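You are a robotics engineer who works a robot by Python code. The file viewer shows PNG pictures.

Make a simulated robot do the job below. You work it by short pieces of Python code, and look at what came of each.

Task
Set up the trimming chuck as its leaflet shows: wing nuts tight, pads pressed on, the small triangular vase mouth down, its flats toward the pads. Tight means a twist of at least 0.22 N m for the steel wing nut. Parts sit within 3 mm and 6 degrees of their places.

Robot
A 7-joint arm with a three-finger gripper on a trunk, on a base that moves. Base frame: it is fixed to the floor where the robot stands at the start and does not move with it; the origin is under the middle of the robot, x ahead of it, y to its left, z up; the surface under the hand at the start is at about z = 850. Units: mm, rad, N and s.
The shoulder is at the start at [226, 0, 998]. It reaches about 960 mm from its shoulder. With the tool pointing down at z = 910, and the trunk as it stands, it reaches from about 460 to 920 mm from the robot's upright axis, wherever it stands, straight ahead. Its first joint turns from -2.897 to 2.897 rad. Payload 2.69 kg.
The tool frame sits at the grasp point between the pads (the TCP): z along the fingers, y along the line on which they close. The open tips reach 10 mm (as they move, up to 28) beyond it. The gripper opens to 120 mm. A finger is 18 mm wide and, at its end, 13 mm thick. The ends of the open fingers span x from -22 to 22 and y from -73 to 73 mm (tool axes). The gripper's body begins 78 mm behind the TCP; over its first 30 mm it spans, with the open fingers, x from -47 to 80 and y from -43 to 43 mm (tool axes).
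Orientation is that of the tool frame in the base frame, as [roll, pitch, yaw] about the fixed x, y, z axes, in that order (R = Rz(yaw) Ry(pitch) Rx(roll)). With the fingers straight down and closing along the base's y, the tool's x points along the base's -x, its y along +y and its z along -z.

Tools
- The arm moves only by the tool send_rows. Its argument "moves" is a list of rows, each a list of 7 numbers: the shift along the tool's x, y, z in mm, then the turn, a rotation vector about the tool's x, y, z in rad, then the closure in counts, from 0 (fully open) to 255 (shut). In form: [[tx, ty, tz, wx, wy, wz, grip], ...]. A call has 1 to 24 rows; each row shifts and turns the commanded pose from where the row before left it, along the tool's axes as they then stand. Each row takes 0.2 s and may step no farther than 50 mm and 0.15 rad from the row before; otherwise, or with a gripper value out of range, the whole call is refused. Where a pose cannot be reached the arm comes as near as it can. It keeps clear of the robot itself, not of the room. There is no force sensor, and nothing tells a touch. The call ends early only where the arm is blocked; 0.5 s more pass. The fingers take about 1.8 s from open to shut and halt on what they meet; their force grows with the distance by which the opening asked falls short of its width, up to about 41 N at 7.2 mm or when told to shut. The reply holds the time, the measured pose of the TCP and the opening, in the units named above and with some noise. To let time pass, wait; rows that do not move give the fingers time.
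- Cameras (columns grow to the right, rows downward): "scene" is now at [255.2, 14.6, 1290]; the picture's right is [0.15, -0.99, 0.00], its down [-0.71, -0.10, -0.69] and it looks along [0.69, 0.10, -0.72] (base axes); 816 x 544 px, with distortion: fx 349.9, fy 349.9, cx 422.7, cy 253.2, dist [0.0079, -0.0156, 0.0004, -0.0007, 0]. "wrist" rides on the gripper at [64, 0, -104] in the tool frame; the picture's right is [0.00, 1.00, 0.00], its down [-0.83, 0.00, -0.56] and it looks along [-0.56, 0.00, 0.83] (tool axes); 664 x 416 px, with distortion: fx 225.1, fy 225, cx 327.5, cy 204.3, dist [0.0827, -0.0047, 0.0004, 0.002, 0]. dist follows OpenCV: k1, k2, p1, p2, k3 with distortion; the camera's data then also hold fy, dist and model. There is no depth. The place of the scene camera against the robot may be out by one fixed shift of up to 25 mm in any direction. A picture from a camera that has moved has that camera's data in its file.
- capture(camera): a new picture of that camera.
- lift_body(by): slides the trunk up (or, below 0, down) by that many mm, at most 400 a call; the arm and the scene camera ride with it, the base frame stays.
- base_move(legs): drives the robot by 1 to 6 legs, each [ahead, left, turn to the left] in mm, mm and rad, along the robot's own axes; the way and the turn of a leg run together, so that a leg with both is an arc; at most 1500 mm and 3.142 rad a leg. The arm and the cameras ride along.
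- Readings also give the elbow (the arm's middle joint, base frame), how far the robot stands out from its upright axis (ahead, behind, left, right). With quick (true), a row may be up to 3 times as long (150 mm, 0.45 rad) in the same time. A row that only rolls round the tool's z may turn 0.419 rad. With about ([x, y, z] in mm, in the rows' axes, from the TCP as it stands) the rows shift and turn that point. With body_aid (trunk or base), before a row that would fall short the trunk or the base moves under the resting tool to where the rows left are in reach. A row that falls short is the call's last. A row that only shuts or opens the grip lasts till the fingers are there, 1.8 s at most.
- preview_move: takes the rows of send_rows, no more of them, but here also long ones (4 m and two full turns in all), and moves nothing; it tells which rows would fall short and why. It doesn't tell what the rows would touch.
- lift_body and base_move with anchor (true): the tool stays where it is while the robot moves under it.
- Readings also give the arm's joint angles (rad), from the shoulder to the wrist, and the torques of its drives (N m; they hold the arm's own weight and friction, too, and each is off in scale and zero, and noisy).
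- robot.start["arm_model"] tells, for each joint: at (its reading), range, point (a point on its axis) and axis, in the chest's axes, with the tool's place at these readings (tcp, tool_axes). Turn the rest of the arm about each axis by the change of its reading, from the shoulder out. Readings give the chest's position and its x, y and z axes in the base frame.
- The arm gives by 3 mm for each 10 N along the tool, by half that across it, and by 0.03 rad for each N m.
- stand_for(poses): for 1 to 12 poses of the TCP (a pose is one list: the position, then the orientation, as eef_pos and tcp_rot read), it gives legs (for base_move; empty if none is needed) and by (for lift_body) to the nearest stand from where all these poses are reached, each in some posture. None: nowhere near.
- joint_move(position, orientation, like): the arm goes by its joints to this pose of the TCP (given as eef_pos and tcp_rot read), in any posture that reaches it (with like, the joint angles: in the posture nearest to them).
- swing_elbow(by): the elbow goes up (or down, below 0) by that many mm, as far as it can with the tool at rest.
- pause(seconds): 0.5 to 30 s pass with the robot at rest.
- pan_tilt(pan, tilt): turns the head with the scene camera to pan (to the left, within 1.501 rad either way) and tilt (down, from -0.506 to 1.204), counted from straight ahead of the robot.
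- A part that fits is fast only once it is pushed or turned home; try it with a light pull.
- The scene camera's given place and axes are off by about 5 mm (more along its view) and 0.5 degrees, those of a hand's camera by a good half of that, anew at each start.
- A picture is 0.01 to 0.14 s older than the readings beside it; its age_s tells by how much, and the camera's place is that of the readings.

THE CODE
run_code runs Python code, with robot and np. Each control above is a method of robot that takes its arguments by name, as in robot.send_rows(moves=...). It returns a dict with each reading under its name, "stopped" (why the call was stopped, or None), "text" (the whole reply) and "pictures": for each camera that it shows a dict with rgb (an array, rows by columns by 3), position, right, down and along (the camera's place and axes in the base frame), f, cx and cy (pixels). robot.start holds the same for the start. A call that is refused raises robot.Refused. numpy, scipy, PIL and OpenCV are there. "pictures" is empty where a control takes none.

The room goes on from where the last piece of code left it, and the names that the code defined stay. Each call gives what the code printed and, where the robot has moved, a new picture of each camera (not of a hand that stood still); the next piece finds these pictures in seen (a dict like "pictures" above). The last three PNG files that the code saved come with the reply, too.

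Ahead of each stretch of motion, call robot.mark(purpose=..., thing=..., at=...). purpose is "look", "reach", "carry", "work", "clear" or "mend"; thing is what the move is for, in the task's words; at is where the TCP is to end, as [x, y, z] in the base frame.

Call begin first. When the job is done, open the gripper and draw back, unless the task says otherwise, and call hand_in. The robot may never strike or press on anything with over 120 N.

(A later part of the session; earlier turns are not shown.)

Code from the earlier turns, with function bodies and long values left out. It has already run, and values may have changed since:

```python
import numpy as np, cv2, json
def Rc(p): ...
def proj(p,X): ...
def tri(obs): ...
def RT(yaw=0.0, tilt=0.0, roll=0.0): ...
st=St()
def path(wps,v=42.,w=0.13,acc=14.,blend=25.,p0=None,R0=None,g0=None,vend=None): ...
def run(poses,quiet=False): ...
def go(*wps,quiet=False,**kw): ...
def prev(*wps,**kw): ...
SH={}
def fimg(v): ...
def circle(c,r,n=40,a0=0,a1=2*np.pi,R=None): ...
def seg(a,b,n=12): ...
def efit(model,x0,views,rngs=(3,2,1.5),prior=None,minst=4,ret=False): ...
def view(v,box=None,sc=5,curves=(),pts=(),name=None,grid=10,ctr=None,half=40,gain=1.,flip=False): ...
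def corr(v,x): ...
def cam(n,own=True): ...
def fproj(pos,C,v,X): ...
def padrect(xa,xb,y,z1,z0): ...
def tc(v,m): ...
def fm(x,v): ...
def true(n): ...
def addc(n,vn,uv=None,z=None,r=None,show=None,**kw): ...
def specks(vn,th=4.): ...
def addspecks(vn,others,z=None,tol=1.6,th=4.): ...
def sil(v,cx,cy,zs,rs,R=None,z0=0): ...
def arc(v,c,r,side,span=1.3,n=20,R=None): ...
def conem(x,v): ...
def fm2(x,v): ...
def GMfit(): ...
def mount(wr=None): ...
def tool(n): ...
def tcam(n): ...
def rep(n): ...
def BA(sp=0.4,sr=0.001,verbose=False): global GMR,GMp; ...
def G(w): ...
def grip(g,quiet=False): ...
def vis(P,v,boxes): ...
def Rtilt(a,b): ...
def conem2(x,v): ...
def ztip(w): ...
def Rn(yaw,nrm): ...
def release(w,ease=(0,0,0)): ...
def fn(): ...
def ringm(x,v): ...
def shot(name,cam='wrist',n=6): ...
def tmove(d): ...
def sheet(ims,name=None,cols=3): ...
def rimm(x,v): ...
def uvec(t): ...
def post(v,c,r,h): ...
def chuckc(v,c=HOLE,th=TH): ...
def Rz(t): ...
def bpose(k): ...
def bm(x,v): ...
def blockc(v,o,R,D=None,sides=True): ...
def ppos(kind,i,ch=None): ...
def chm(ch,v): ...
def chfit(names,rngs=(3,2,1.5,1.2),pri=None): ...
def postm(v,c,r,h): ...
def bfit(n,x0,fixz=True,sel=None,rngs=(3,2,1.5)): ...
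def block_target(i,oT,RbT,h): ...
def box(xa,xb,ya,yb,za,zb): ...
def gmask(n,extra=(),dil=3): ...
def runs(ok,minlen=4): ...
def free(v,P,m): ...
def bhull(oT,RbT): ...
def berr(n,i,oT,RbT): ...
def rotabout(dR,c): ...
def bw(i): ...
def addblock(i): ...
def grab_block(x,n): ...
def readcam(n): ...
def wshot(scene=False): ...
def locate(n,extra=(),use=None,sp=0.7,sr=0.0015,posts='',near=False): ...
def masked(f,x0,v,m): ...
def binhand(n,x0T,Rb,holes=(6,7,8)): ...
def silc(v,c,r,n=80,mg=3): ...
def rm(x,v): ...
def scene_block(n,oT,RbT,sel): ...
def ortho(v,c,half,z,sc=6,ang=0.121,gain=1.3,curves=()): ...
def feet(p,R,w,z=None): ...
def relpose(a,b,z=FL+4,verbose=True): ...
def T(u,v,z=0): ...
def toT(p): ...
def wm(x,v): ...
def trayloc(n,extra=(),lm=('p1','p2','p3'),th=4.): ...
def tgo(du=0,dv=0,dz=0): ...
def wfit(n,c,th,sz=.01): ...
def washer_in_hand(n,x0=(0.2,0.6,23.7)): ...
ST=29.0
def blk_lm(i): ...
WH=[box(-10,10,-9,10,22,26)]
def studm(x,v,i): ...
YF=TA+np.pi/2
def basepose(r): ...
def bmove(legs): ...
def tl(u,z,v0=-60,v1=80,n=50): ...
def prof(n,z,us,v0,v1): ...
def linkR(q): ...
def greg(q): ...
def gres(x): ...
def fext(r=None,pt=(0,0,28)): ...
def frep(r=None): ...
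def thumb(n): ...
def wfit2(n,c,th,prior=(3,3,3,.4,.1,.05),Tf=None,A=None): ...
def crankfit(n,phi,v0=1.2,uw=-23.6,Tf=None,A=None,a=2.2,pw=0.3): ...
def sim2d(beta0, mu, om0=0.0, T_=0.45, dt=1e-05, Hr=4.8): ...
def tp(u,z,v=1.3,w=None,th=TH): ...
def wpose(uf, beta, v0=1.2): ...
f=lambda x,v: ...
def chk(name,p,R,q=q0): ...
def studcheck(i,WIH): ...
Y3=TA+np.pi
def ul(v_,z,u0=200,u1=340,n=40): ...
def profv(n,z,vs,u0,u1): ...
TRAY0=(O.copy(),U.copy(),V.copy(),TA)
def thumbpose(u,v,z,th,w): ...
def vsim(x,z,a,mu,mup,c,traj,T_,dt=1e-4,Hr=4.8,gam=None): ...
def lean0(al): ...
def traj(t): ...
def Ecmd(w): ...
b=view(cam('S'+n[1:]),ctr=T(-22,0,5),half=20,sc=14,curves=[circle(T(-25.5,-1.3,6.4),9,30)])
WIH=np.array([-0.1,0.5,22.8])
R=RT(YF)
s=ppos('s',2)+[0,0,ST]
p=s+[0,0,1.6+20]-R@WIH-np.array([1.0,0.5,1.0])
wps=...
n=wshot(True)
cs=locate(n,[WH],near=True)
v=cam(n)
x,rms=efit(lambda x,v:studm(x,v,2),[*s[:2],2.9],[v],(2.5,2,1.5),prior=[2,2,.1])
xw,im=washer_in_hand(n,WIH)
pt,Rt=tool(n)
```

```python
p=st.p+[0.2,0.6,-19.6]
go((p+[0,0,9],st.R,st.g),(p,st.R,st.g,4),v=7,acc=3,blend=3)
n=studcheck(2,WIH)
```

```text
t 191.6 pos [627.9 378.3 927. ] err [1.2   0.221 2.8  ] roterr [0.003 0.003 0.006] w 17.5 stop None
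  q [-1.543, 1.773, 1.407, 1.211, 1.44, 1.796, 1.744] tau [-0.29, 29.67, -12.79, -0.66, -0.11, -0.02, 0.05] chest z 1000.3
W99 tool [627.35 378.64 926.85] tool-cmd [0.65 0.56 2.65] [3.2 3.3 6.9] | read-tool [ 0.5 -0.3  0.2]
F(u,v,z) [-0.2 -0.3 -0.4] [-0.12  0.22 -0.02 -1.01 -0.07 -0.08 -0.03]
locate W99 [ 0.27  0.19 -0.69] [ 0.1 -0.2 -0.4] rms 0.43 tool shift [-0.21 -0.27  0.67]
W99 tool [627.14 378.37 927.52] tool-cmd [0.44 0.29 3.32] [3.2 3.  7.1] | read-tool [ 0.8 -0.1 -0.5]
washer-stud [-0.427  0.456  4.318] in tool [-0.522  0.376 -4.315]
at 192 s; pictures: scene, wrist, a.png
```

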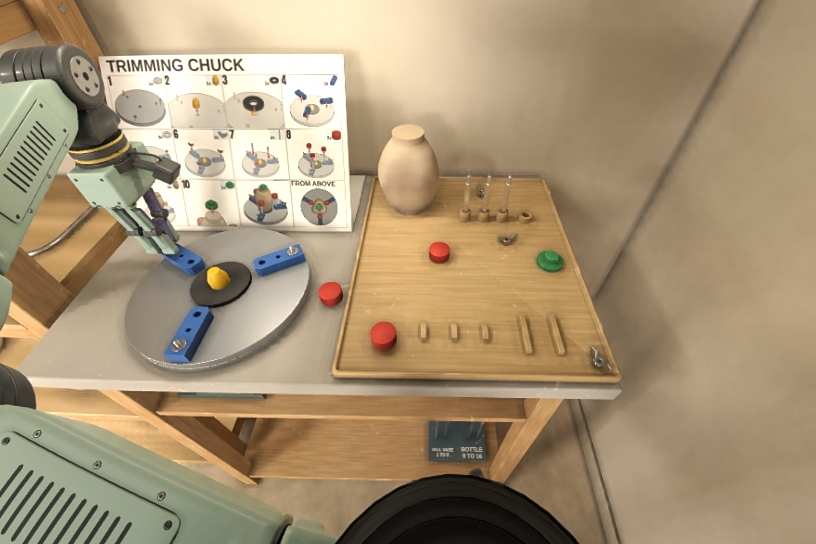

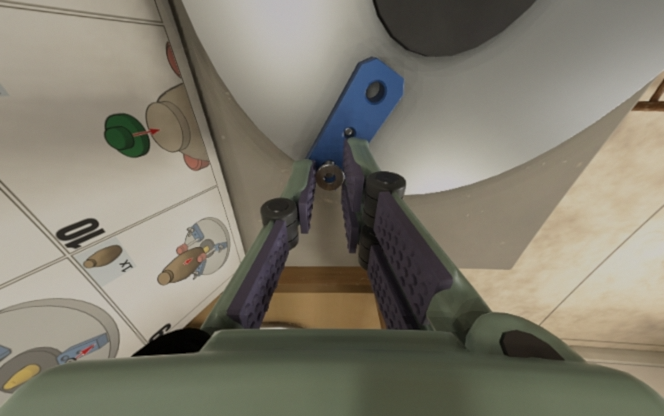

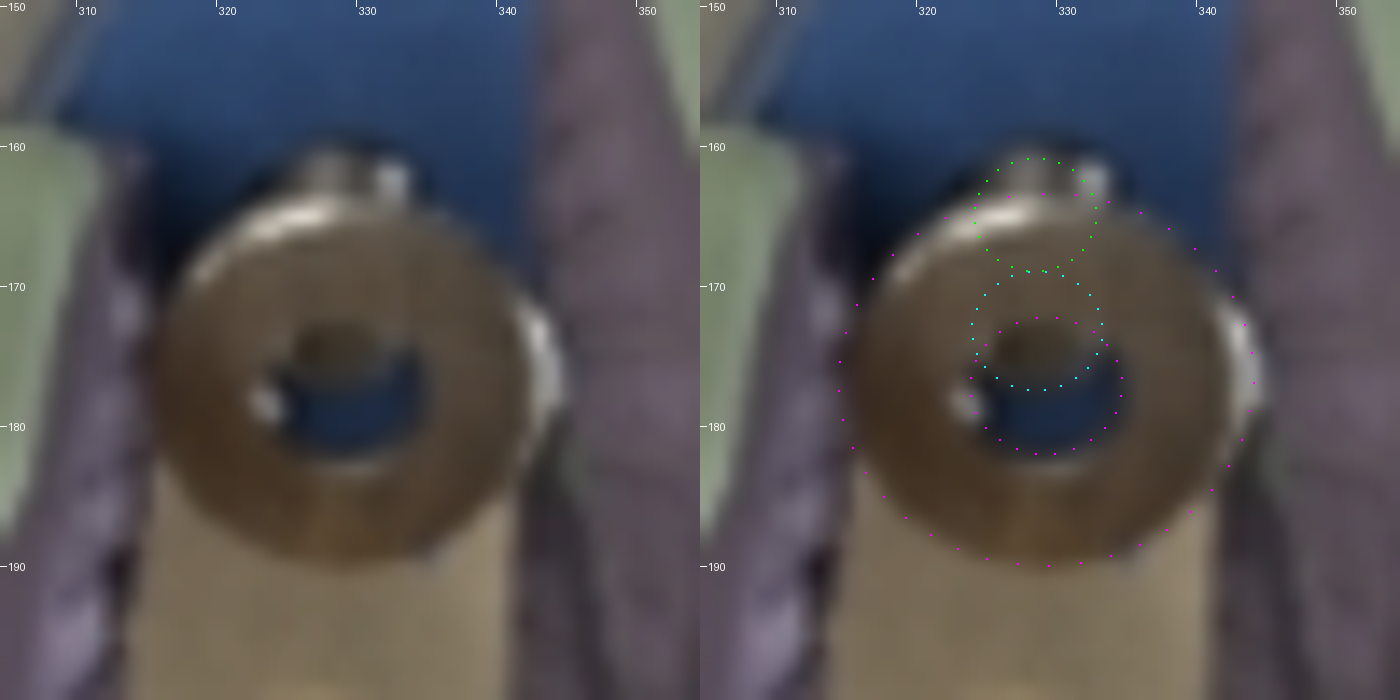

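```python
p=st.p+[0.3,-0.1,-9.5]
go((st.p+[0.3,-0.1,-1],st.R,st.g),(p,st.R,st.g),v=2.2,acc=2,blend=0)
n=studcheck(2,WIH)
```

```text
t 192.9 pos [626.9 379.  918.1] err [-0.1    1.021  3.4  ] roterr [0.003 0.003 0.006] w 16.8 stop None
  q [-1.545, 1.761, 1.414, 1.218, 1.447, 1.784, 1.742] tau [-0.86, 29.31, -12.25, -1.14, 0.43, -0.06, 0.04] chest z 1000.3
W100 tool [627.81 378.55 918.59] tool-cmd [0.81 0.57 3.89] [3.3 2.8 6.2] | read-tool [-0.9  0.5 -0.5]
F(u,v,z) [-0.2 -2.2  0.9] [-0.69 -0.17  0.6  -1.57  0.48 -0.12 -0.04]
locate W100 [-0.44  1.6  -1.73] [-0.1 -0.2  0.2] rms 0.47 tool shift [0.41 0.42 2.33]
W100 tool [628.21 378.97 920.93] tool-cmd [1.21 0.99 6.23] [3.4 2.8 6. ] | read-tool [-1.3  0.  -2.8]
washer-stud [ 0.649  1.065 -2.271] in tool [-0.966 -0.784  2.272]
at 193 s; pictures: scene, wrist, a.png
```

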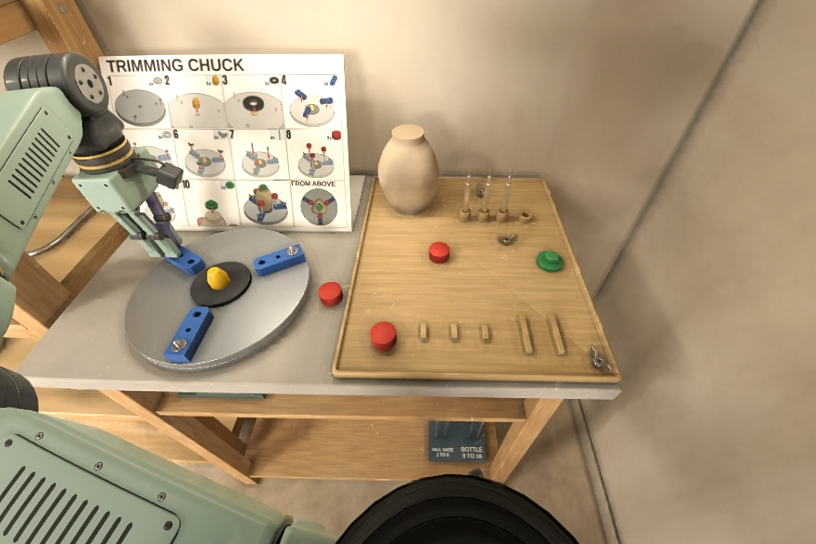

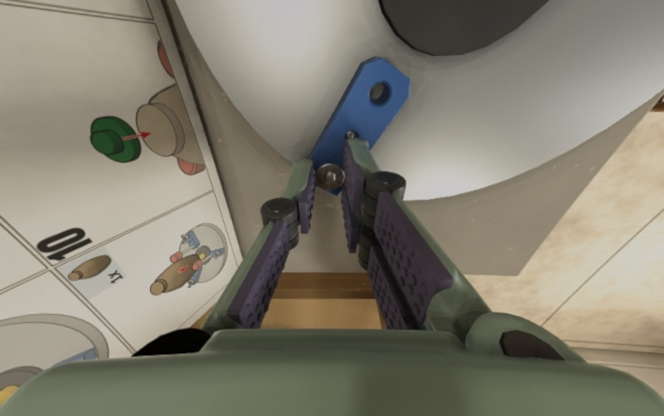

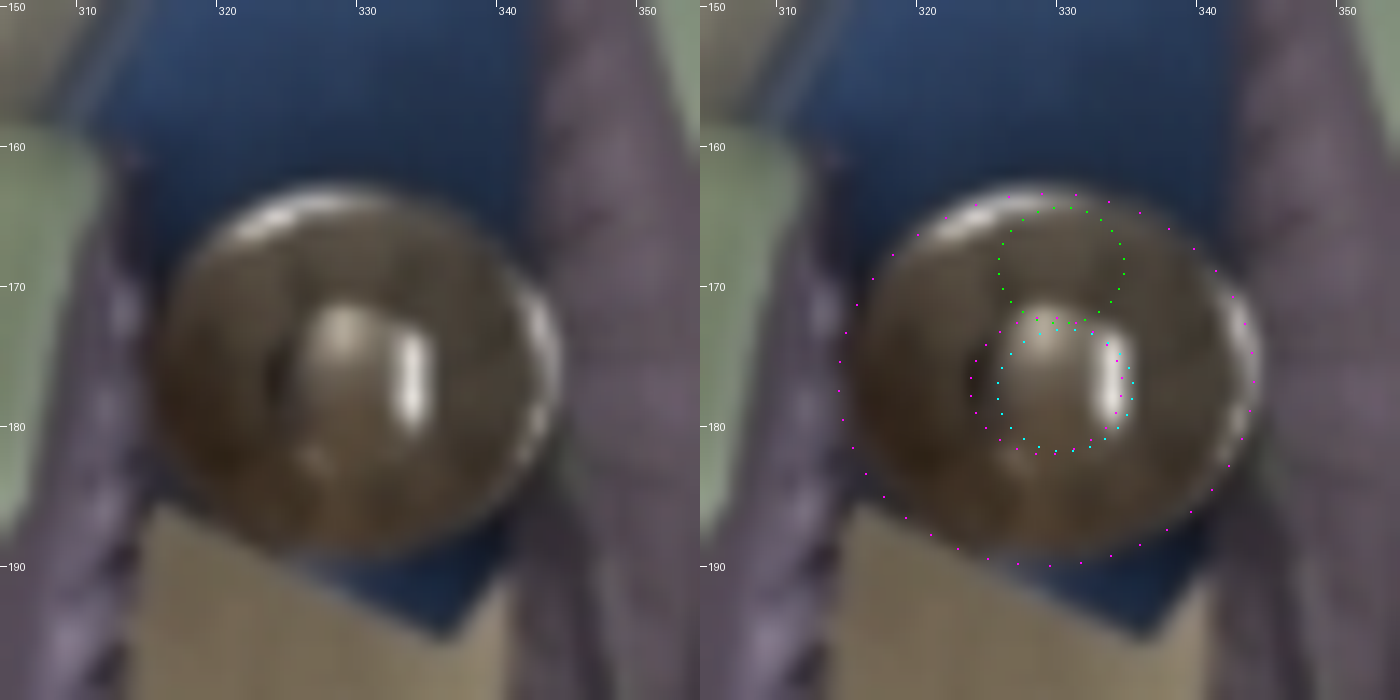

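```python
n2=np.array([755.6,-175,865.]);n1=np.array([529,-285,867.]);n3=np.array([892.4,-125.2,865.])
ims=[view(cam(n),ctr=n2,half=36,sc=6,gain=1.5) for n in ['W81','W86','W90','W94','W97','W84','W20','W10']]
sheet(ims,'a.png',4)
ims=[]
for n in SH:
    if n[0]!='W': continue
    v=cam(n);c=(n1-v['position'])@Rc(v);uv=proj(v,n1)
    if c[2]>20 and 15<uv[0]<650 and 10<uv[1]<320 and np.linalg.norm(c)<330: print(n,uv.round(0),np.linalg.norm(c).round(0));ims.append(view(v,ctr=n1,half=(60,45),sc=3.6,gain=1.5))
ims+=[view(cam(n),ctr=n1,half=(24,18),sc=9) for n in ['S61','S62','S98']]
sheet(ims,'b.png',4)
```

```text
W20 [555.  78.] 215.0
W21 [646.  79.] 184.0
W30 [ 30. 142.] 220.0
W36 [ 19. 152.] 216.0
W42 [181. 279.] 248.0
W43 [173. 290.] 241.0
W44 [173. 292.] 243.0
W45 [176. 284.] 245.0
W46 [173. 292.] 241.0
W47 [173. 292.] 241.0
W48 [172. 293.] 241.0
W49 [172. 292.] 242.0
W64 [329.  37.] 152.0
at 193 s; pictures: a.png, b.png
```

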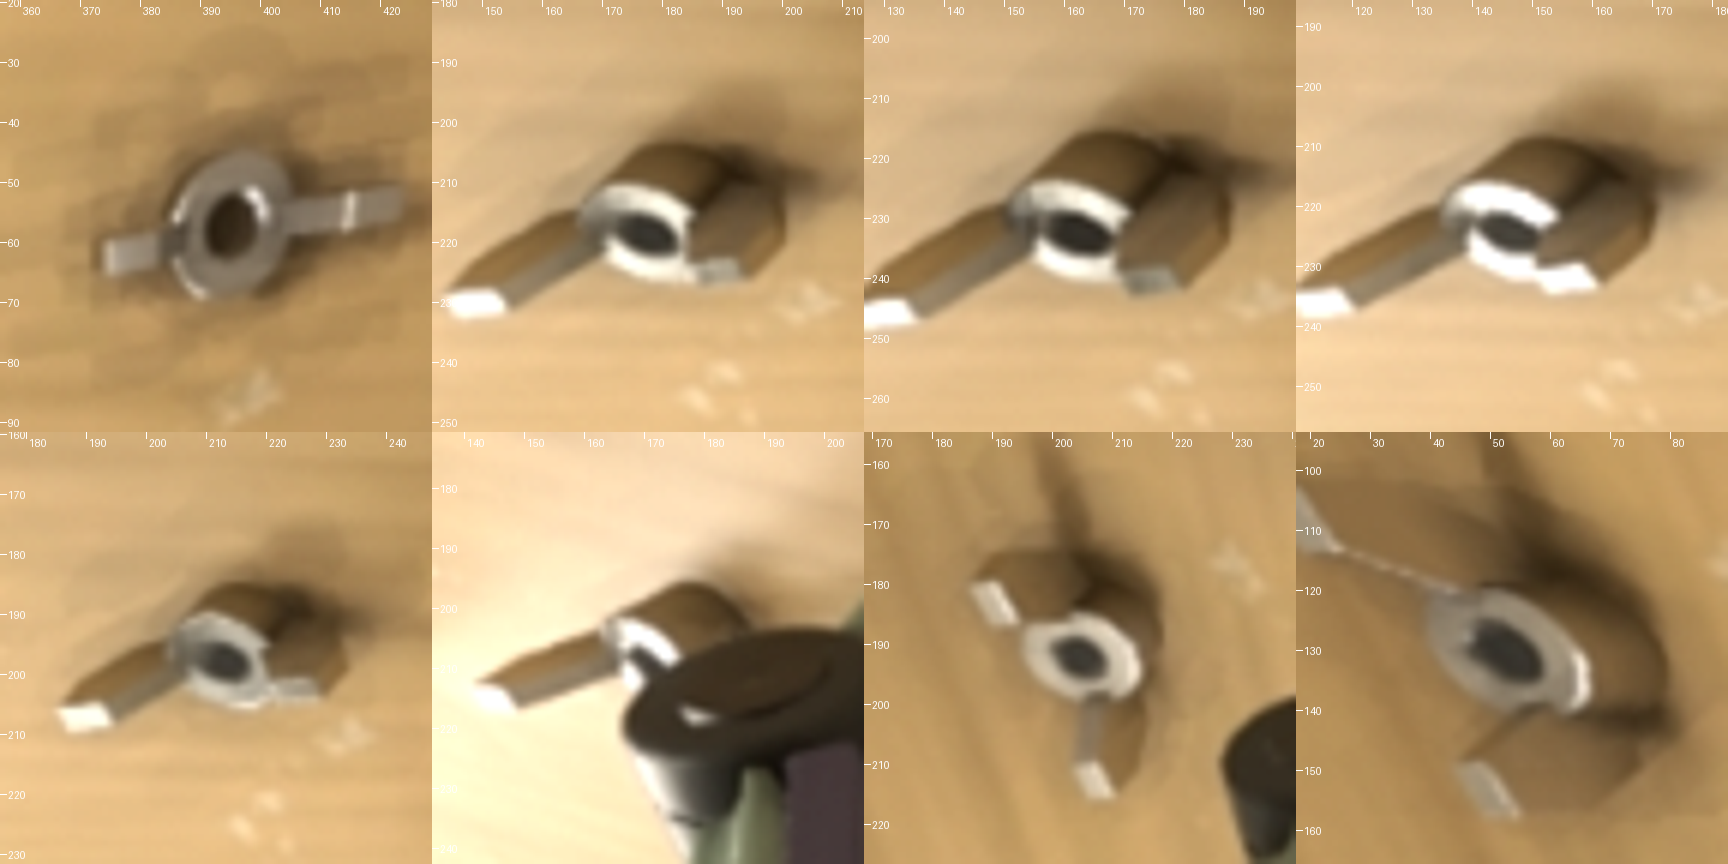

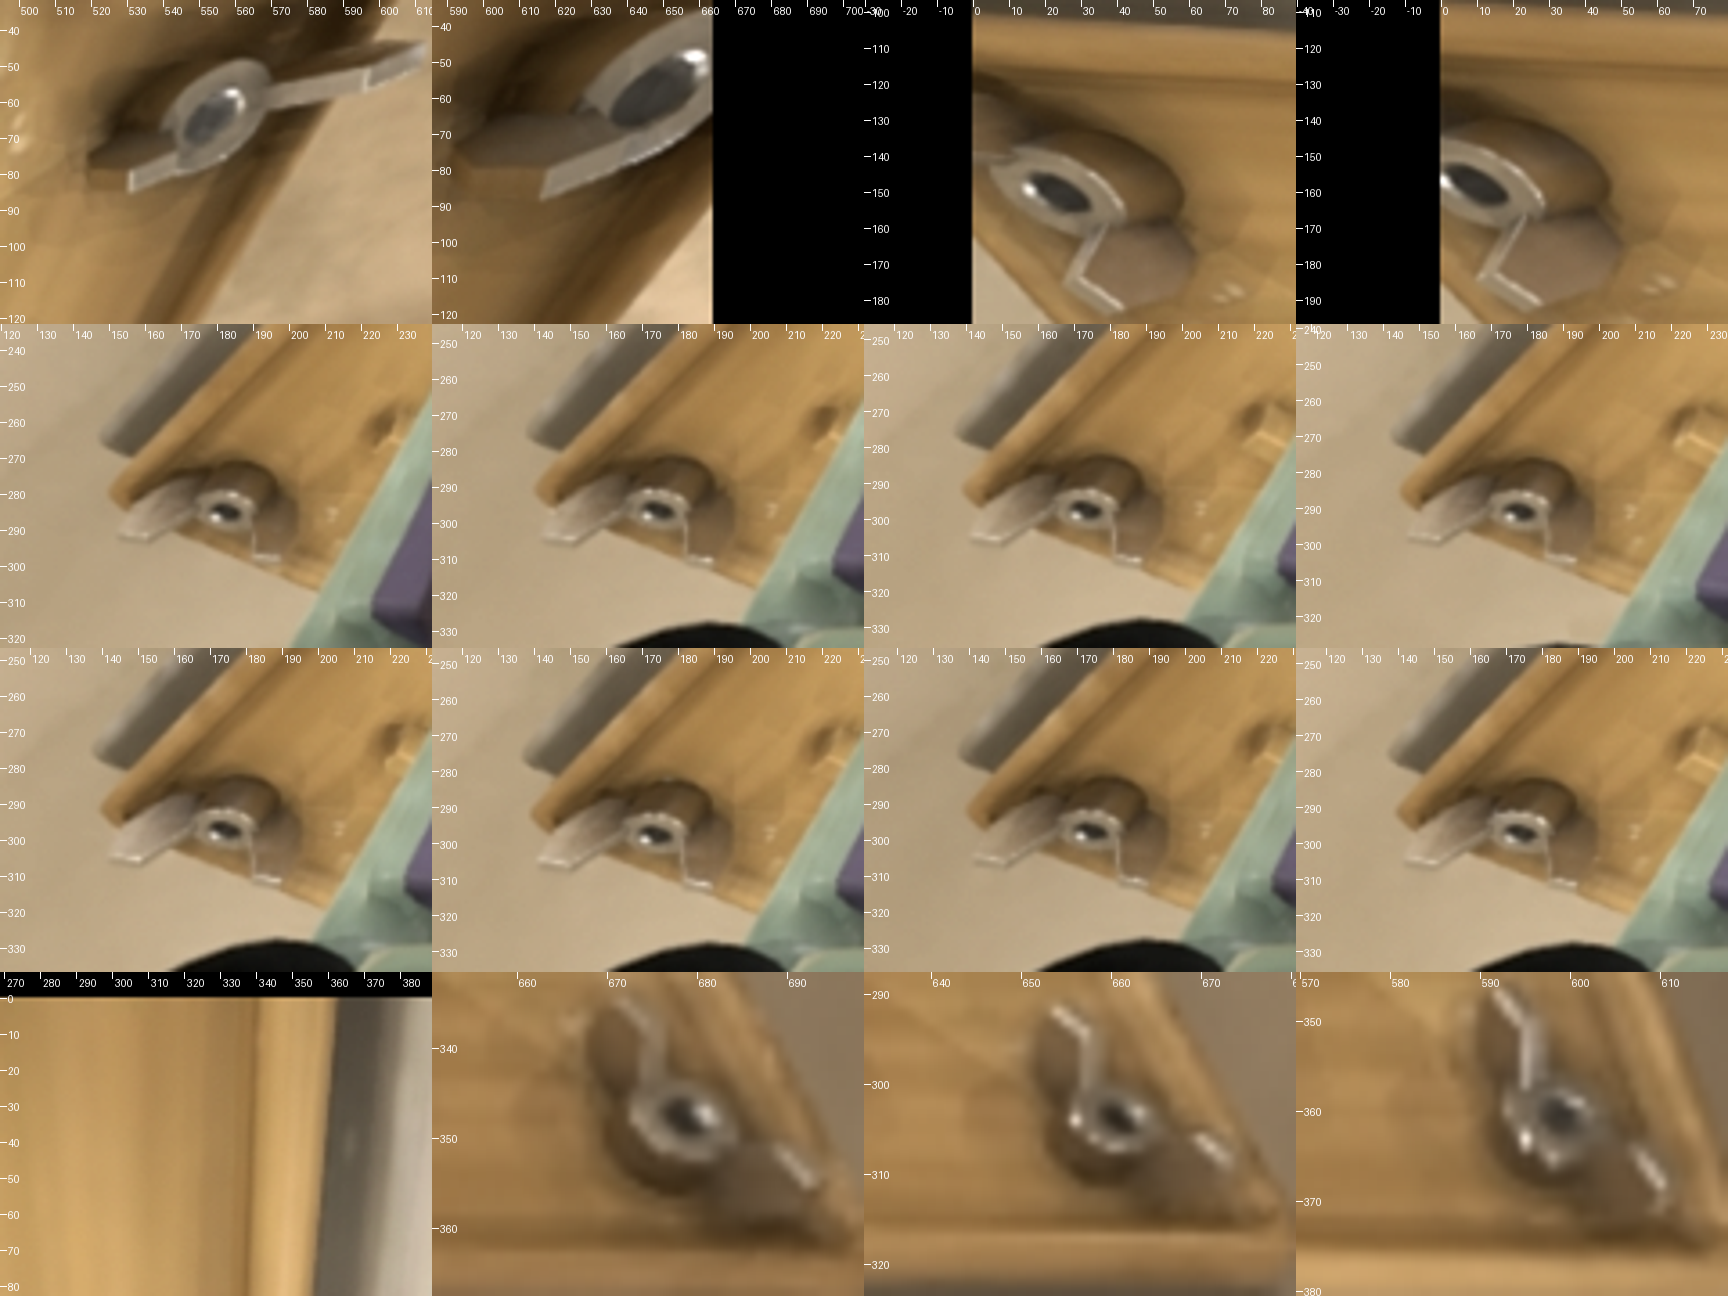

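```python
H,e=tri([(cam(n),uv) for n,uv in [('W81',(395.3,57)),('W86',(177.8,218.5)),('W90',(162.5,232.8)),('W94',(145.8,224.3)),('W97',(213.5,197.8)),('W20',(204.5,192.2)),('W10',(56,130.3))]]);print(H,e)
A_,e=tri([(cam(n),uv) for n,uv in [('W81',(378.5,62.3)),('W86',(149,230)),('W97',(190,207)),('W20',(207,212.5)),('W10',(51.5,153))]]);print(A_,e)
B_,e=tri([(cam(n),uv) for n,uv in [('W81',(419,53.8)),('W86',(189,224.5)),('W90',(174.2,240.3)),('W94',(156,232)),('W97',(225,202)),('W20',(190.7,183))]]);print(B_,e)
print(np.linalg.norm(A_-B_),np.arctan2(*(A_-B_)[[1,0]]))
ND=np.array([8.0,6.6,11.0,3.0,1.7,12.5,17.5,21.5,18.5,13.])  # Rb,Rt,Hh,rh,tw/2,r1,r2,Hw,r3,z3
def nutc(v,o,R,D=None,full=False):
    D=ND if D is None else D;Rb,Rt,Hh,rh,t,r1,r2,Hw,r3,z3=D;W=lambda P:o+np.asarray(P,float)@R.T;C=R.T@(v['position']-o)
    cs=[circle(W([0,0,Hh]),rh,16,R=R),circle(W([0,0,Hh]),Rt,10,0.6,np.pi-0.6,R),circle(W([0,0,Hh]),Rt,10,np.pi+0.6,2*np.pi-0.6,R)]
    sg=1 if C[1]>0 else -1
    if full or abs(C[1])>0.15*abs(C[2]): cs.append(circle(o,Rb,10,sg*0.7,sg*(np.pi-0.7),R))
    for s in (1,-1):
        cs+=[seg(W([s*r1,t,Hw]),W([s*r2,t,Hw]),5),seg(W([s*r1,-t,Hw]),W([s*r2,-t,Hw]),5),seg(W([s*r2,-t*.7,Hw]),W([s*r2,t*.7,Hw]),3),seg(W([s*r1,-t*.7,Hw]),W([s*r1,t*.7,Hw]),3)]
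        if full: cs+=[seg(W([s*r2,sg*t,Hw]),W([s*r3,sg*t,z3]),6),seg(W([s*r3,sg*t,z3]),W([s*Rb,sg*t,1]),8),seg(W([s*r1,sg*t,Hw]),W([s*Rt*.8,sg*t,Hh]),8)]
    return cs
vs=['W81','W86','W90','W94','W97','W20']
hd=np.arctan2(*(A_-B_)[[1,0]]);ND[2]=H[2]-857;ND[7]=(A_[2]+B_[2])/2-857;rr=np.linalg.norm(A_-B_)/2;ND[5],ND[6]=rr-2.5,rr+2.5
f=lambda x,v:[(c,None) for c in nutc(v,np.array([x[0],x[1],857]),Rz(x[2]),np.r_[x[3:],ND[8:]])]
x,rms=efit(f,[H[0],H[1],hd,*ND[:8]],[cam(n) for n in vs],(2.5,2,1.5));print(x,rms);ND[:8]=x[3:];N2=x[:3].copy()
sheet([view(cam(n),ctr=n2,half=36,sc=6,gain=1.5,curves=nutc(cam(n),np.r_[x[:2],857],Rz(x[2]),full=True)) for n in vs+['W84','W10']],'a.png',4)
```

```text
[ 755.078 -175.463  866.473] [array([-0.9,  0.4]), array([ 0.3, -0.1]), array([ 0.6, -0.5]), array([ 1.4, -0.2]), array([-1.3,  0.6]), array([ 0.7, -0.4]), array([-3.1, -0.4])]
[ 751.165 -162.033  876.395] [array([-0.6, -0.4]), array([ 0.8, -0.2]), array([-0.6,  0.4]), array([ 0.6, -0.3]), array([-1.4, -0.5])]
[ 759.158 -189.036  876.774] [array([-0.6, -0.4]), array([0.8, 0.3]), array([ 0.7, -0.2]), array([ 0.2, -0.6]), array([-0.9,  1. ]), array([-0.6, -0.2])]
28.163699351298717 1.858581091736857
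[ 755.21  -175.388    1.85     7.333    7.338    9.934    3.334    1.688   11.04    16.781   19.9  ] 0.49510623664204
at 193 s; pictures: a.png
```

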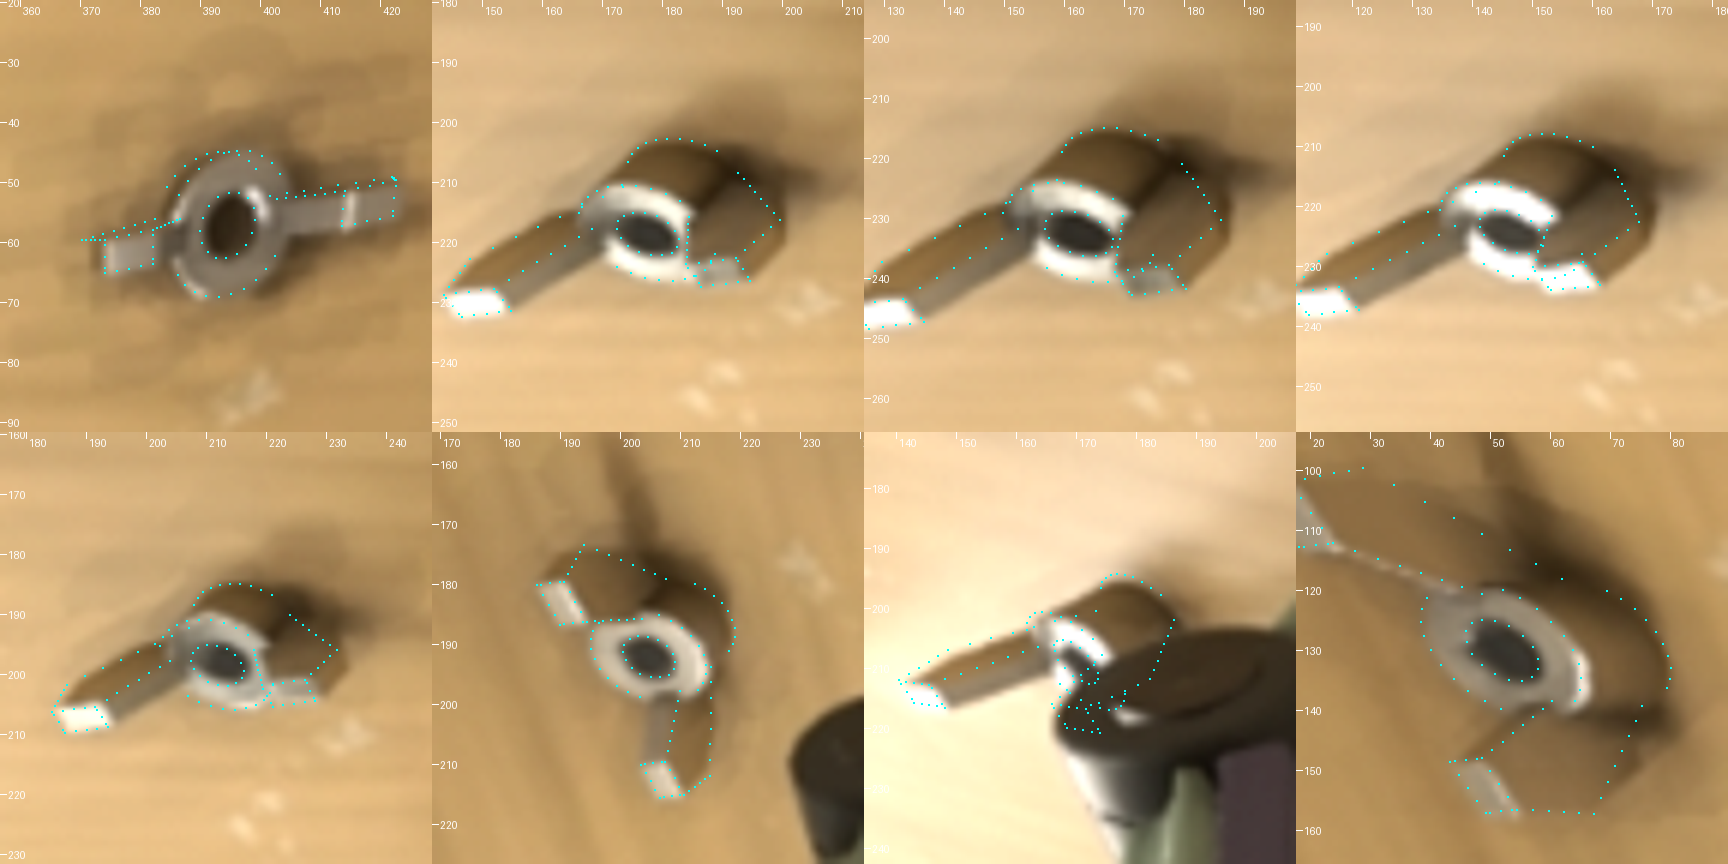

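```python
LF={}
for k,o in dict(TL=[('S98',(99,56)),('S62',(194,37.5))],TR=[('S98',(344,54)),('S62',(419,37)),('S61',(412,49))],BR=[('S98',(352,231)),('S62',(418,201)),('S61',(412,223))]).items():
    LF[k],e=tri([(cam(n),uv) for n,uv in o]);print(k,LF[k].round(0),e)
nl=np.cross(LF['TL']-LF['TR'],LF['BR']-LF['TR']);nl/=np.linalg.norm(nl);nl*=-np.sign(nl[0]);print(nl)
for i in range(3): print(i,[round((np.r_[ppos('s',i)[:2],z]-LF['TR'])@nl/np.hypot(*nl[:2])) for z in (900,1000,1030,1060,1110)])
ims=[]
for n,s in [('W80','S77'),('W98','S98'),('W71','S71'),('W86','S86')]:
    w='W'+s[1:];p,R=tool(w);cs=[(np.array([p+R@[x,0,z] for z in np.linspace(-170,-60,30)]),i) for i,x in enumerate((64,80,100))]+[(np.array([p+R@[x,0,-104] for x in np.linspace(0,110,12)]),3)]
    ims.append(view(cam(s),ctr=p+R@[30,0,-110],half=60,sc=3.7,curves=cs))
sheet(ims,'a.png',4)
```

```text
TL [ 846.  544. 1114.] [array([0.1, 0.1]), array([-0.1, -0.1])]
TR [ 902.  130. 1113.] [array([-0.,  0.]), array([-0.2, -0. ]), array([ 0.2, -0. ])]
BR [752. 112. 853.] [array([ 0.1, -0.4]), array([-0.1, -0.4]), array([0. , 0.8])]
[-0.856 -0.117  0.503]
0 [290, 348, 366, 383, 412]
1 [117, 175, 193, 210, 239]
2 [115, 173, 190, 208, 237]
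at 193 s; pictures: a.png
```

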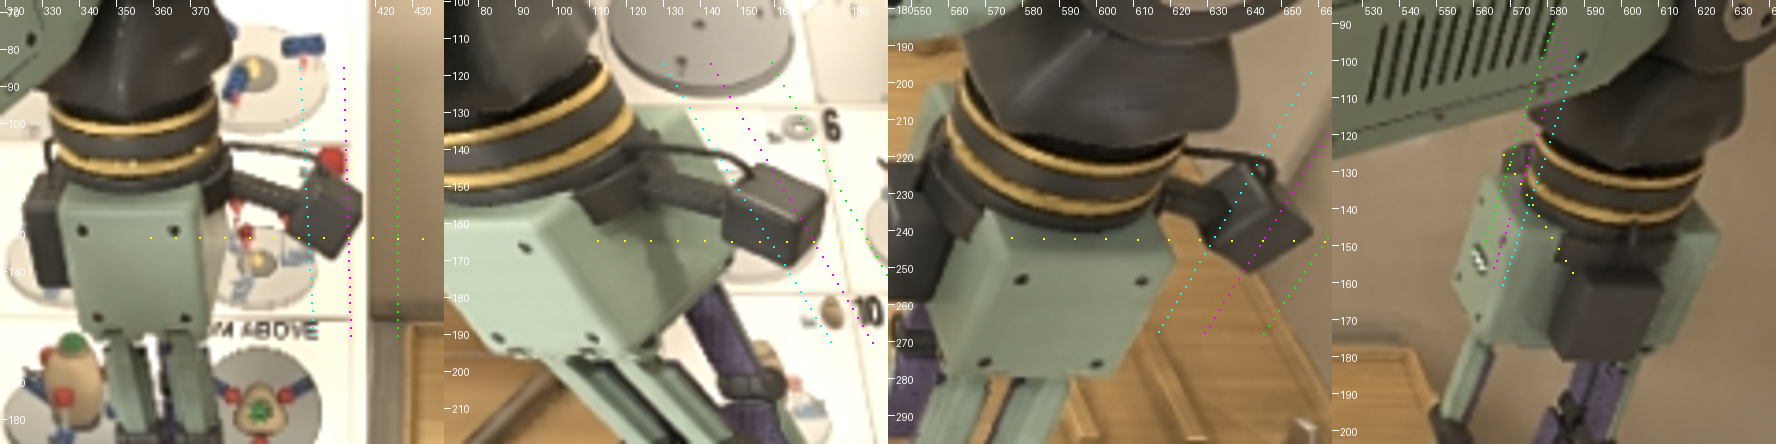

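```python
robot.mark(purpose='clear',thing='washer',at=list(st.p+[0,0,45]))
ps,p2=release(27);p0=st.p.copy()
run(ps+path([(p0+[0,-4,42],st.R,G(27))],v=16,acc=8,g0=G(27)))
n=wshot();a=view(cam(n),box=(270,100,390,200),sc=6,gain=1.4)
OFF=np.array([1.2,1.0,2.0]);R=RT(N2[2]);p=np.array([N2[0],N2[1],918])-R@[0,0.4,0]-OFF
robot.mark(purpose='reach',thing='wing nut',at=list(p-[0,0,30]))
go((np.array([650,120,975.]),RT(1.76),G(32)),(p+[-12,30,32],R,G(36)),(p,R,G(36),14),v=48,acc=14,blend=40)
n=wshot(True);trayloc(n)
def nutfit(n,x0,z=857.,free_=False,prior=(3,3,.2)):
    v=cam(n);m=gmask(n,())
    def f(x,v): return [(c,None) for c in nutc(v,np.array([x[0],x[1],z]),Rz(x[2]))]
    x,rms=efit(f,x0,[v],(3,2,1.5),prior=list(prior));p,R=tool(n);print('nut',x,round(rms,2),'in tool',((np.r_[x[:2],z]-p)@R).round(2),'yaw diff',round((x[2]-np.arctan2(-R[1,0],-R[0,0])+np.pi/2)%np.pi-np.pi/2,3));return x,[c for c,_ in f(x,v)]
x,cs=nutfit(n,N2)
sheet([a,view(cam(n),box=(280,110,380,200),sc=8,gain=1.4,curves=cs)],'a.png',2)
```

```text
t 194.9 pos [627.1 374.3 959.1] err [0.1   0.321 2.4  ] roterr [ 0.005  0.004 -0.002] w 26.5 stop None
  q [-1.527, 1.817, 1.382, 1.173, 1.414, 1.838, 1.761] tau [0.12, 29.95, -12.14, -1.42, -0.09, 0.14, 0.09] chest z 1000.3
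W101 tool [626.78 374.44 959.61] tool-cmd [-0.22  0.46  2.91] [ 3.7  2.9 -2.1] | read-tool [ 0.3 -0.1 -0.5]
t 199.0 pos [ 754.9 -174.8  918.4] err [0.505 1.478 2.4  ] roterr [0.005 0.003 0.004] w 35.0 stop None
  q [-0.775, 1.922, 1.473, 1.717, 1.21, 1.616, 0.321] tau [-0.66, 22.68, -13.59, -2.83, -0.02, -0.03, 0.09] chest z 1000.0
W102 tool [ 754.98 -174.61  918.52] tool-cmd [0.58 1.66 2.52] [4.2 2.4 2.9] | read-tool [-0.1 -0.2 -0.1]
trayloc W102 10 pts, med res 0.15 shift [-0.26  0.08  0.08]
   tool in tray axes [225.67 -84.49  61.6 ] tool-cmd [0.32 1.74 2.6 ]
nut [ 755.254 -175.187    1.847] 0.21 in tool [ 1.08 -0.36 61.59] yaw diff -0.005
at 199 s; pictures: scene, wrist, a.png
```

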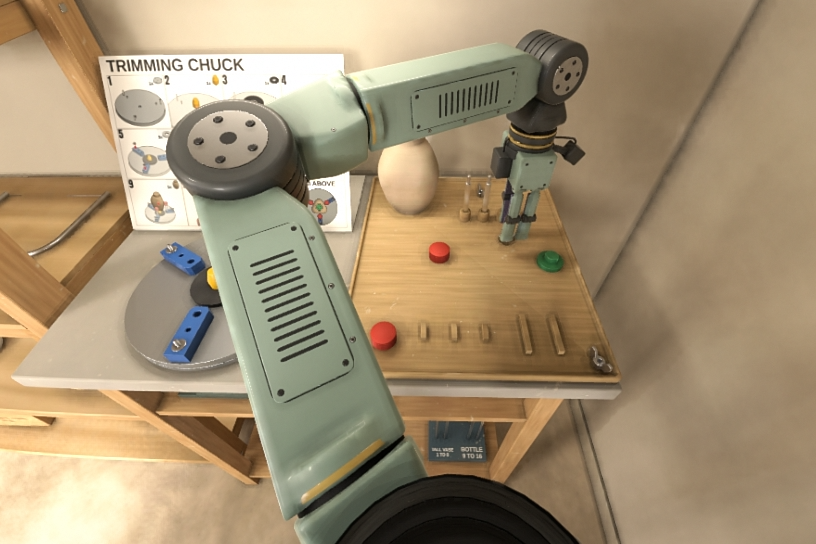

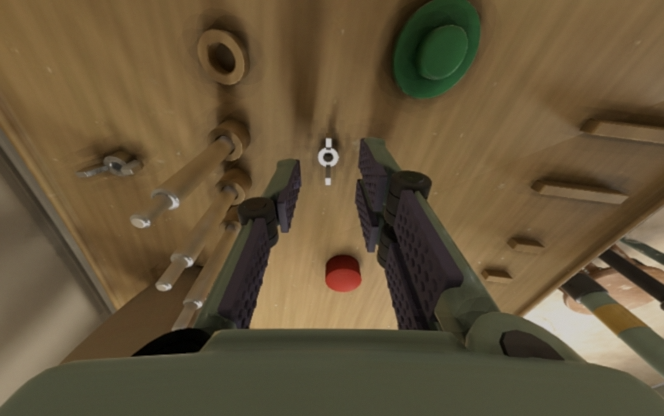

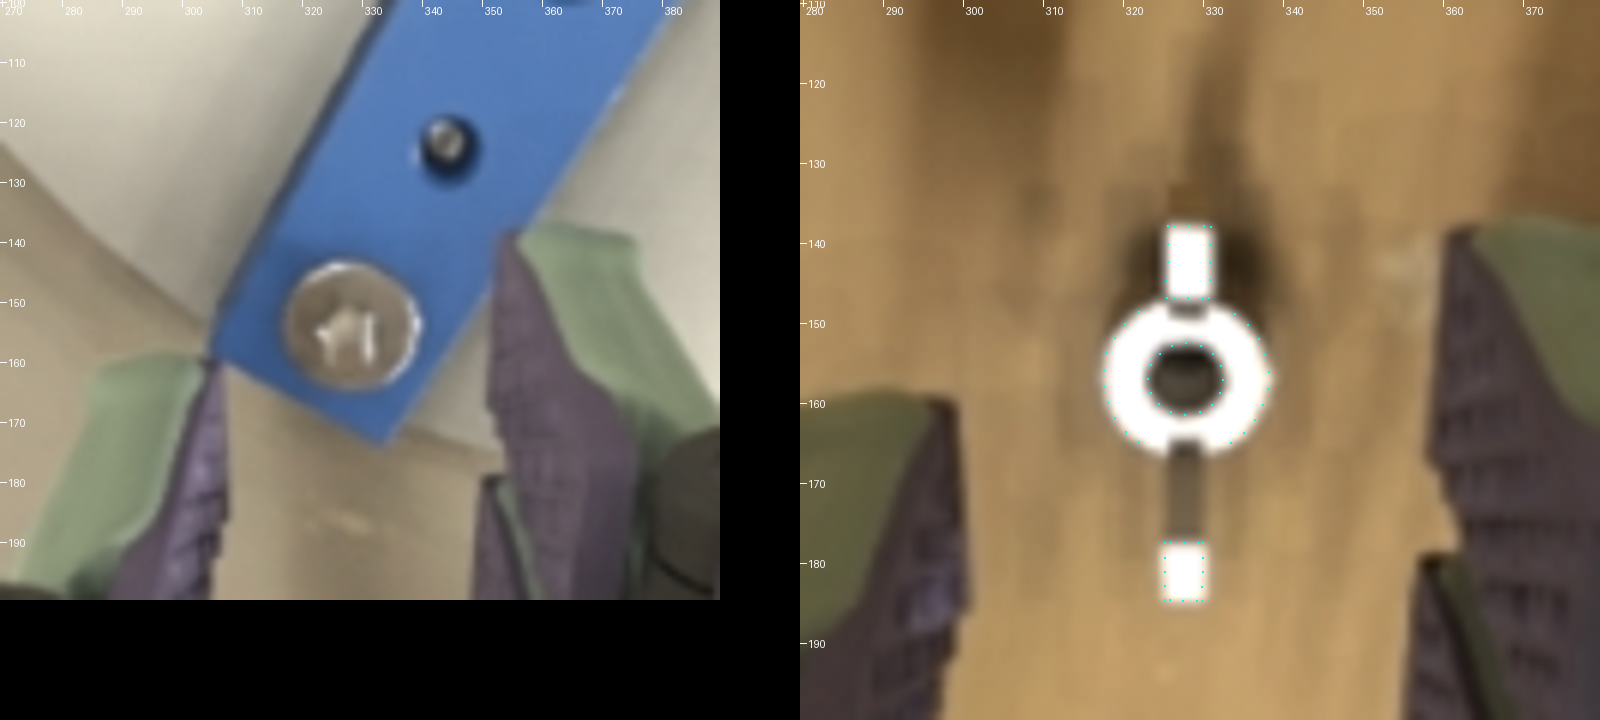

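```python
p=tmove([1.0,-0.8,31.7])
robot.mark(purpose='reach',thing='wing nut',at=list(p))
go((p+[0,0,12],st.R,G(30)),(p,st.R,G(26),5),v=12,acc=5,blend=3)
n=wshot();x,cs=nutfit(n,N2);a=view(cam(n),box=(290,135,370,215),sc=8,gain=1.4,curves=cs)
grip(G(8));frep()
n=wshot();x,cs=nutfit(n,N2);b=view(cam(n),box=(290,135,370,215),sc=8,gain=1.4,curves=cs)
sheet([a,b],'a.png',2)
```

```text
t 200.7 pos [ 757.3 -176.5  887.7] err [1.861 0.519 3.4  ] roterr [0.006 0.002 0.004] w 26.4 stop None
  q [-0.771, 1.885, 1.517, 1.742, 1.251, 1.573, 0.309] tau [-0.42, 23.33, -13.49, -2.78, -0.12, 0.1, 0.12] chest z 1000.0
W103 tool [ 757.19 -176.25  887.53] tool-cmd [1.75 0.77 3.23] [4.1 3.  3.3] | read-tool [ 0.1 -0.3  0.2]
nut [ 755.461 -176.198    1.842] 0.37 in tool [-0.38  1.59 30.53] yaw diff -0.011
t 201.9 pos [ 757.4 -176.4  887.6] err [1.961 0.619 3.3  ] roterr [0.005 0.003 0.004] w 14.3 stop None
  q [-0.771, 1.885, 1.517, 1.742, 1.253, 1.573, 0.309] tau [-0.13, 23.15, -13.46, -2.56, -0.09, 0.06, 0.11] chest z 1000.0
F(u,v,z) [-0.  -0.2 -0.7] [ 0.04  0.35  0.02 -0.51 -0.01  0.04  0.03]
W104 tool [ 757.28 -176.2   887.43] tool-cmd [1.84 0.82 3.13] [4.  3.6 3.4] | read-tool [ 0.1 -0.2  0.2]
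Traceback (most recent call last):
  File "code148", line 6, in <module>
    n=wshot();x,cs=nutfit(n,N2);b=view(cam(n),box=(290,135,370,215),sc=8,gain=1.4,curves=cs)
                   ~~~~~~^^^^^^
  File "code147", line 12, in nutfit
    x,rms=efit(f,x0,[v],(3,2,1.5),prior=list(prior));p,R=tool(n);print('nut',x,round(rms,2),'in tool',((np.r_[x[:2],z]-p)@R).round(2),'yaw diff',round((x[2]-np.arctan2(-R[1,0],-R[0,0])+np.pi/2)%np.pi-np.pi/2,3));return x,[c for c,_ in f(x,v)]
          ~~~~^^^^^^^^^^^^^^^^^^^^^^^^^^^^^^^^^^^^^^
  File "code10", line 57, in efit
    o=least_squares(res,x,loss='soft_l1',f_scale=0.25,x_scale='jac',diff_step=None);x=o.x
  File "code10", line 54, in res
    for (P,wt),(e,n,w) in zip(model(x,vv),dd): o.append(((proj(vv,P)-e)*n).sum(1)*w)
                                                          ~~~~~~~~~~^~
ValueError: operands could not be broadcast together with shapes (10,2) (5,2)
at 202 s; pictures: scene, wrist
```

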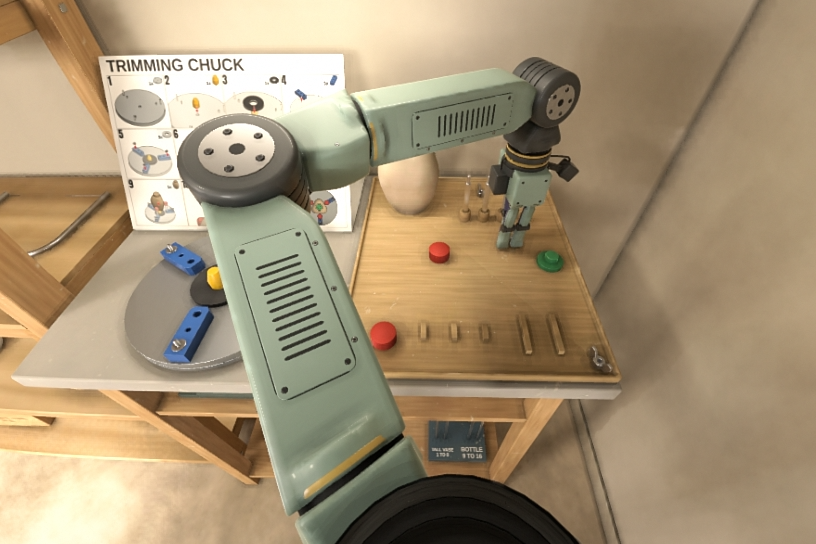

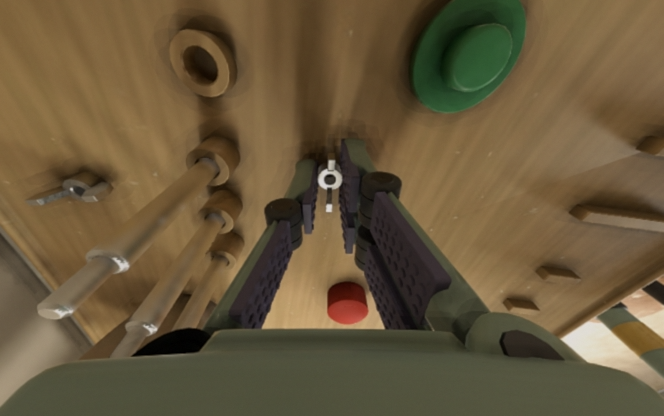

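```python
def nutc(v,o,R,D=None,full=False,base=0):
    D=ND if D is None else D;Rb,Rt,Hh,rh,t,r1,r2,Hw,r3,z3=D;W=lambda P:o+np.asarray(P,float)@R.T;C=R.T@(v['position']-o)
    cs=[circle(W([0,0,Hh]),rh,16,R=R),circle(W([0,0,Hh]),Rt,10,0.6,np.pi-0.6,R),circle(W([0,0,Hh]),Rt,10,np.pi+0.6,2*np.pi-0.6,R)]
    sg=1 if C[1]>0 else -1
    if full or base: cs.append(circle(o,Rb,10,sg*0.7,sg*(np.pi-0.7),R))
    for s in (1,-1):
        cs+=[seg(W([s*r1,t,Hw]),W([s*r2,t,Hw]),5),seg(W([s*r1,-t,Hw]),W([s*r2,-t,Hw]),5),seg(W([s*r2,-t*.7,Hw]),W([s*r2,t*.7,Hw]),3),seg(W([s*r1,-t*.7,Hw]),W([s*r1,t*.7,Hw]),3)]
        if full: cs+=[seg(W([s*r2,sg*t,Hw]),W([s*r3,sg*t,z3]),6),seg(W([s*r3,sg*t,z3]),W([s*Rb,sg*t,1]),8),seg(W([s*r1,sg*t,Hw]),W([s*Rt*.8,sg*t,Hh]),8)]
    return cs
FLIP=np.diag([-1.,1,-1])
def nih(n,x0=(0,0.5,30.4,0),pz=0.05,pt=0.02):
    t=tcam(n)
    f=lambda x,v:[(c,None) for c in nutc(v,np.array(x[:3]),Rtilt(x[4],x[5])@Rz(x[3])@FLIP)]
    x,rms=efit(f,[*x0,0,0],[t],(3,2,1.5),prior=[2,2,pz,.2,pt,pt]);print('nut in hand',x.round(3),round(rms,2))
    return x,view(t,(295,145,365,220),8,[c for c,_ in f(x,t)],gain=1.3)
NIH,im=nih('W104');im.save('a.png')
```

```text
nut in hand [-0.261  0.698 30.403  0.033 -0.002  0.005] 0.33
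at 202 s; pictures: a.png
```

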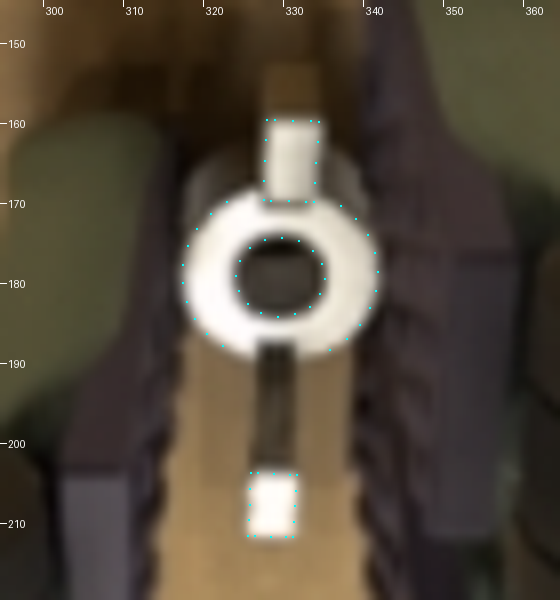

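```python
R=RT(3.4);s=ppos('s',1)+[0,0,ST];OFF=np.array([1.2,0.6,2.6])
p=s+[0,0,18]-R@NIH[:3]-OFF
wps=[(st.p+[-3,0,35],st.R,st.g,18),(np.array([690,-40,975.]),RT(2.5),st.g),(p+[0,-20,16],R,st.g),(p,R,st.g,12)]
prev(*wps,v=46,acc=12,blend=30,w=0.14)
robot.mark(purpose='carry',thing='wing nut',at=list(p+[0,0,-20]))
go(*wps,v=46,acc=12,blend=30,w=0.14);print(st.last["joints allow a turn about the tool's z of"])
NH=np.array([[x,y,z] for x in (-20,20) for y in (-8,9) for z in (9,31.5)],float)
print(WH)
n=wshot(True)
cs=locate(n,[NH],near=True);v=cam(n)
x,im=nih(n,NIH[:4])
pt,Rt=tool(n);print('nut-stud',(pt+Rt@x[:3])-s)
sheet([view(v,box=(150,0,664,330),sc=2,curves=cs),view(v,box=(295,125,365,220),sc=7,curves=[circle(s-[0,0,10.7],9,40),(circle(s,2.9,20),1)],gain=1.3)],'a.png',2)
```

```text
18 rows every row is in reach
t 205.9 pos [650.6 180.5 948.8] err [0.075 1.739 2.597] roterr [0.001 0.001 0.002] w 14.3 stop None
  q [-1.559, 1.904, 1.37, 1.726, 1.208, 1.709, -0.487] tau [0.08, 22.99, -13.29, -2.31, 0.06, -0.08, 0.09] chest z 998.6
[3.491, -0.524]
[array([[-10.,  -9.,  22.],
       [-10.,  -9.,  26.],
       [-10.,  10.,  22.],
       [-10.,  10.,  26.],
       [ 10.,  -9.,  22.],
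       [ 10.,  -9.,  26.],
       [ 10.,  10.,  22.],
       [ 10.,  10.,  26.]])]
W105 tool [651.06 180.36 948.73] tool-cmd [0.54 1.6  2.52] [0.2 2.4 1.3] | read-tool [-0.5  0.1  0.1]
locate W105 [-0.05 -1.25  1.41] [-4.1 -2.7 -0.7] rms 0.44 tool shift [-0.26  0.32 -1.61]
W105 tool [650.8  180.68 947.11] tool-cmd [0.27 1.92 0.91] [1.7 7.  0.4] | read-tool [-0.2 -0.2  1.7]
nut in hand [-0.403  0.72  30.407  0.018  0.003  0.023] 0.66
nut-stud [-1.273  1.317 16.306]
at 206 s; pictures: scene, wrist, a.png
```

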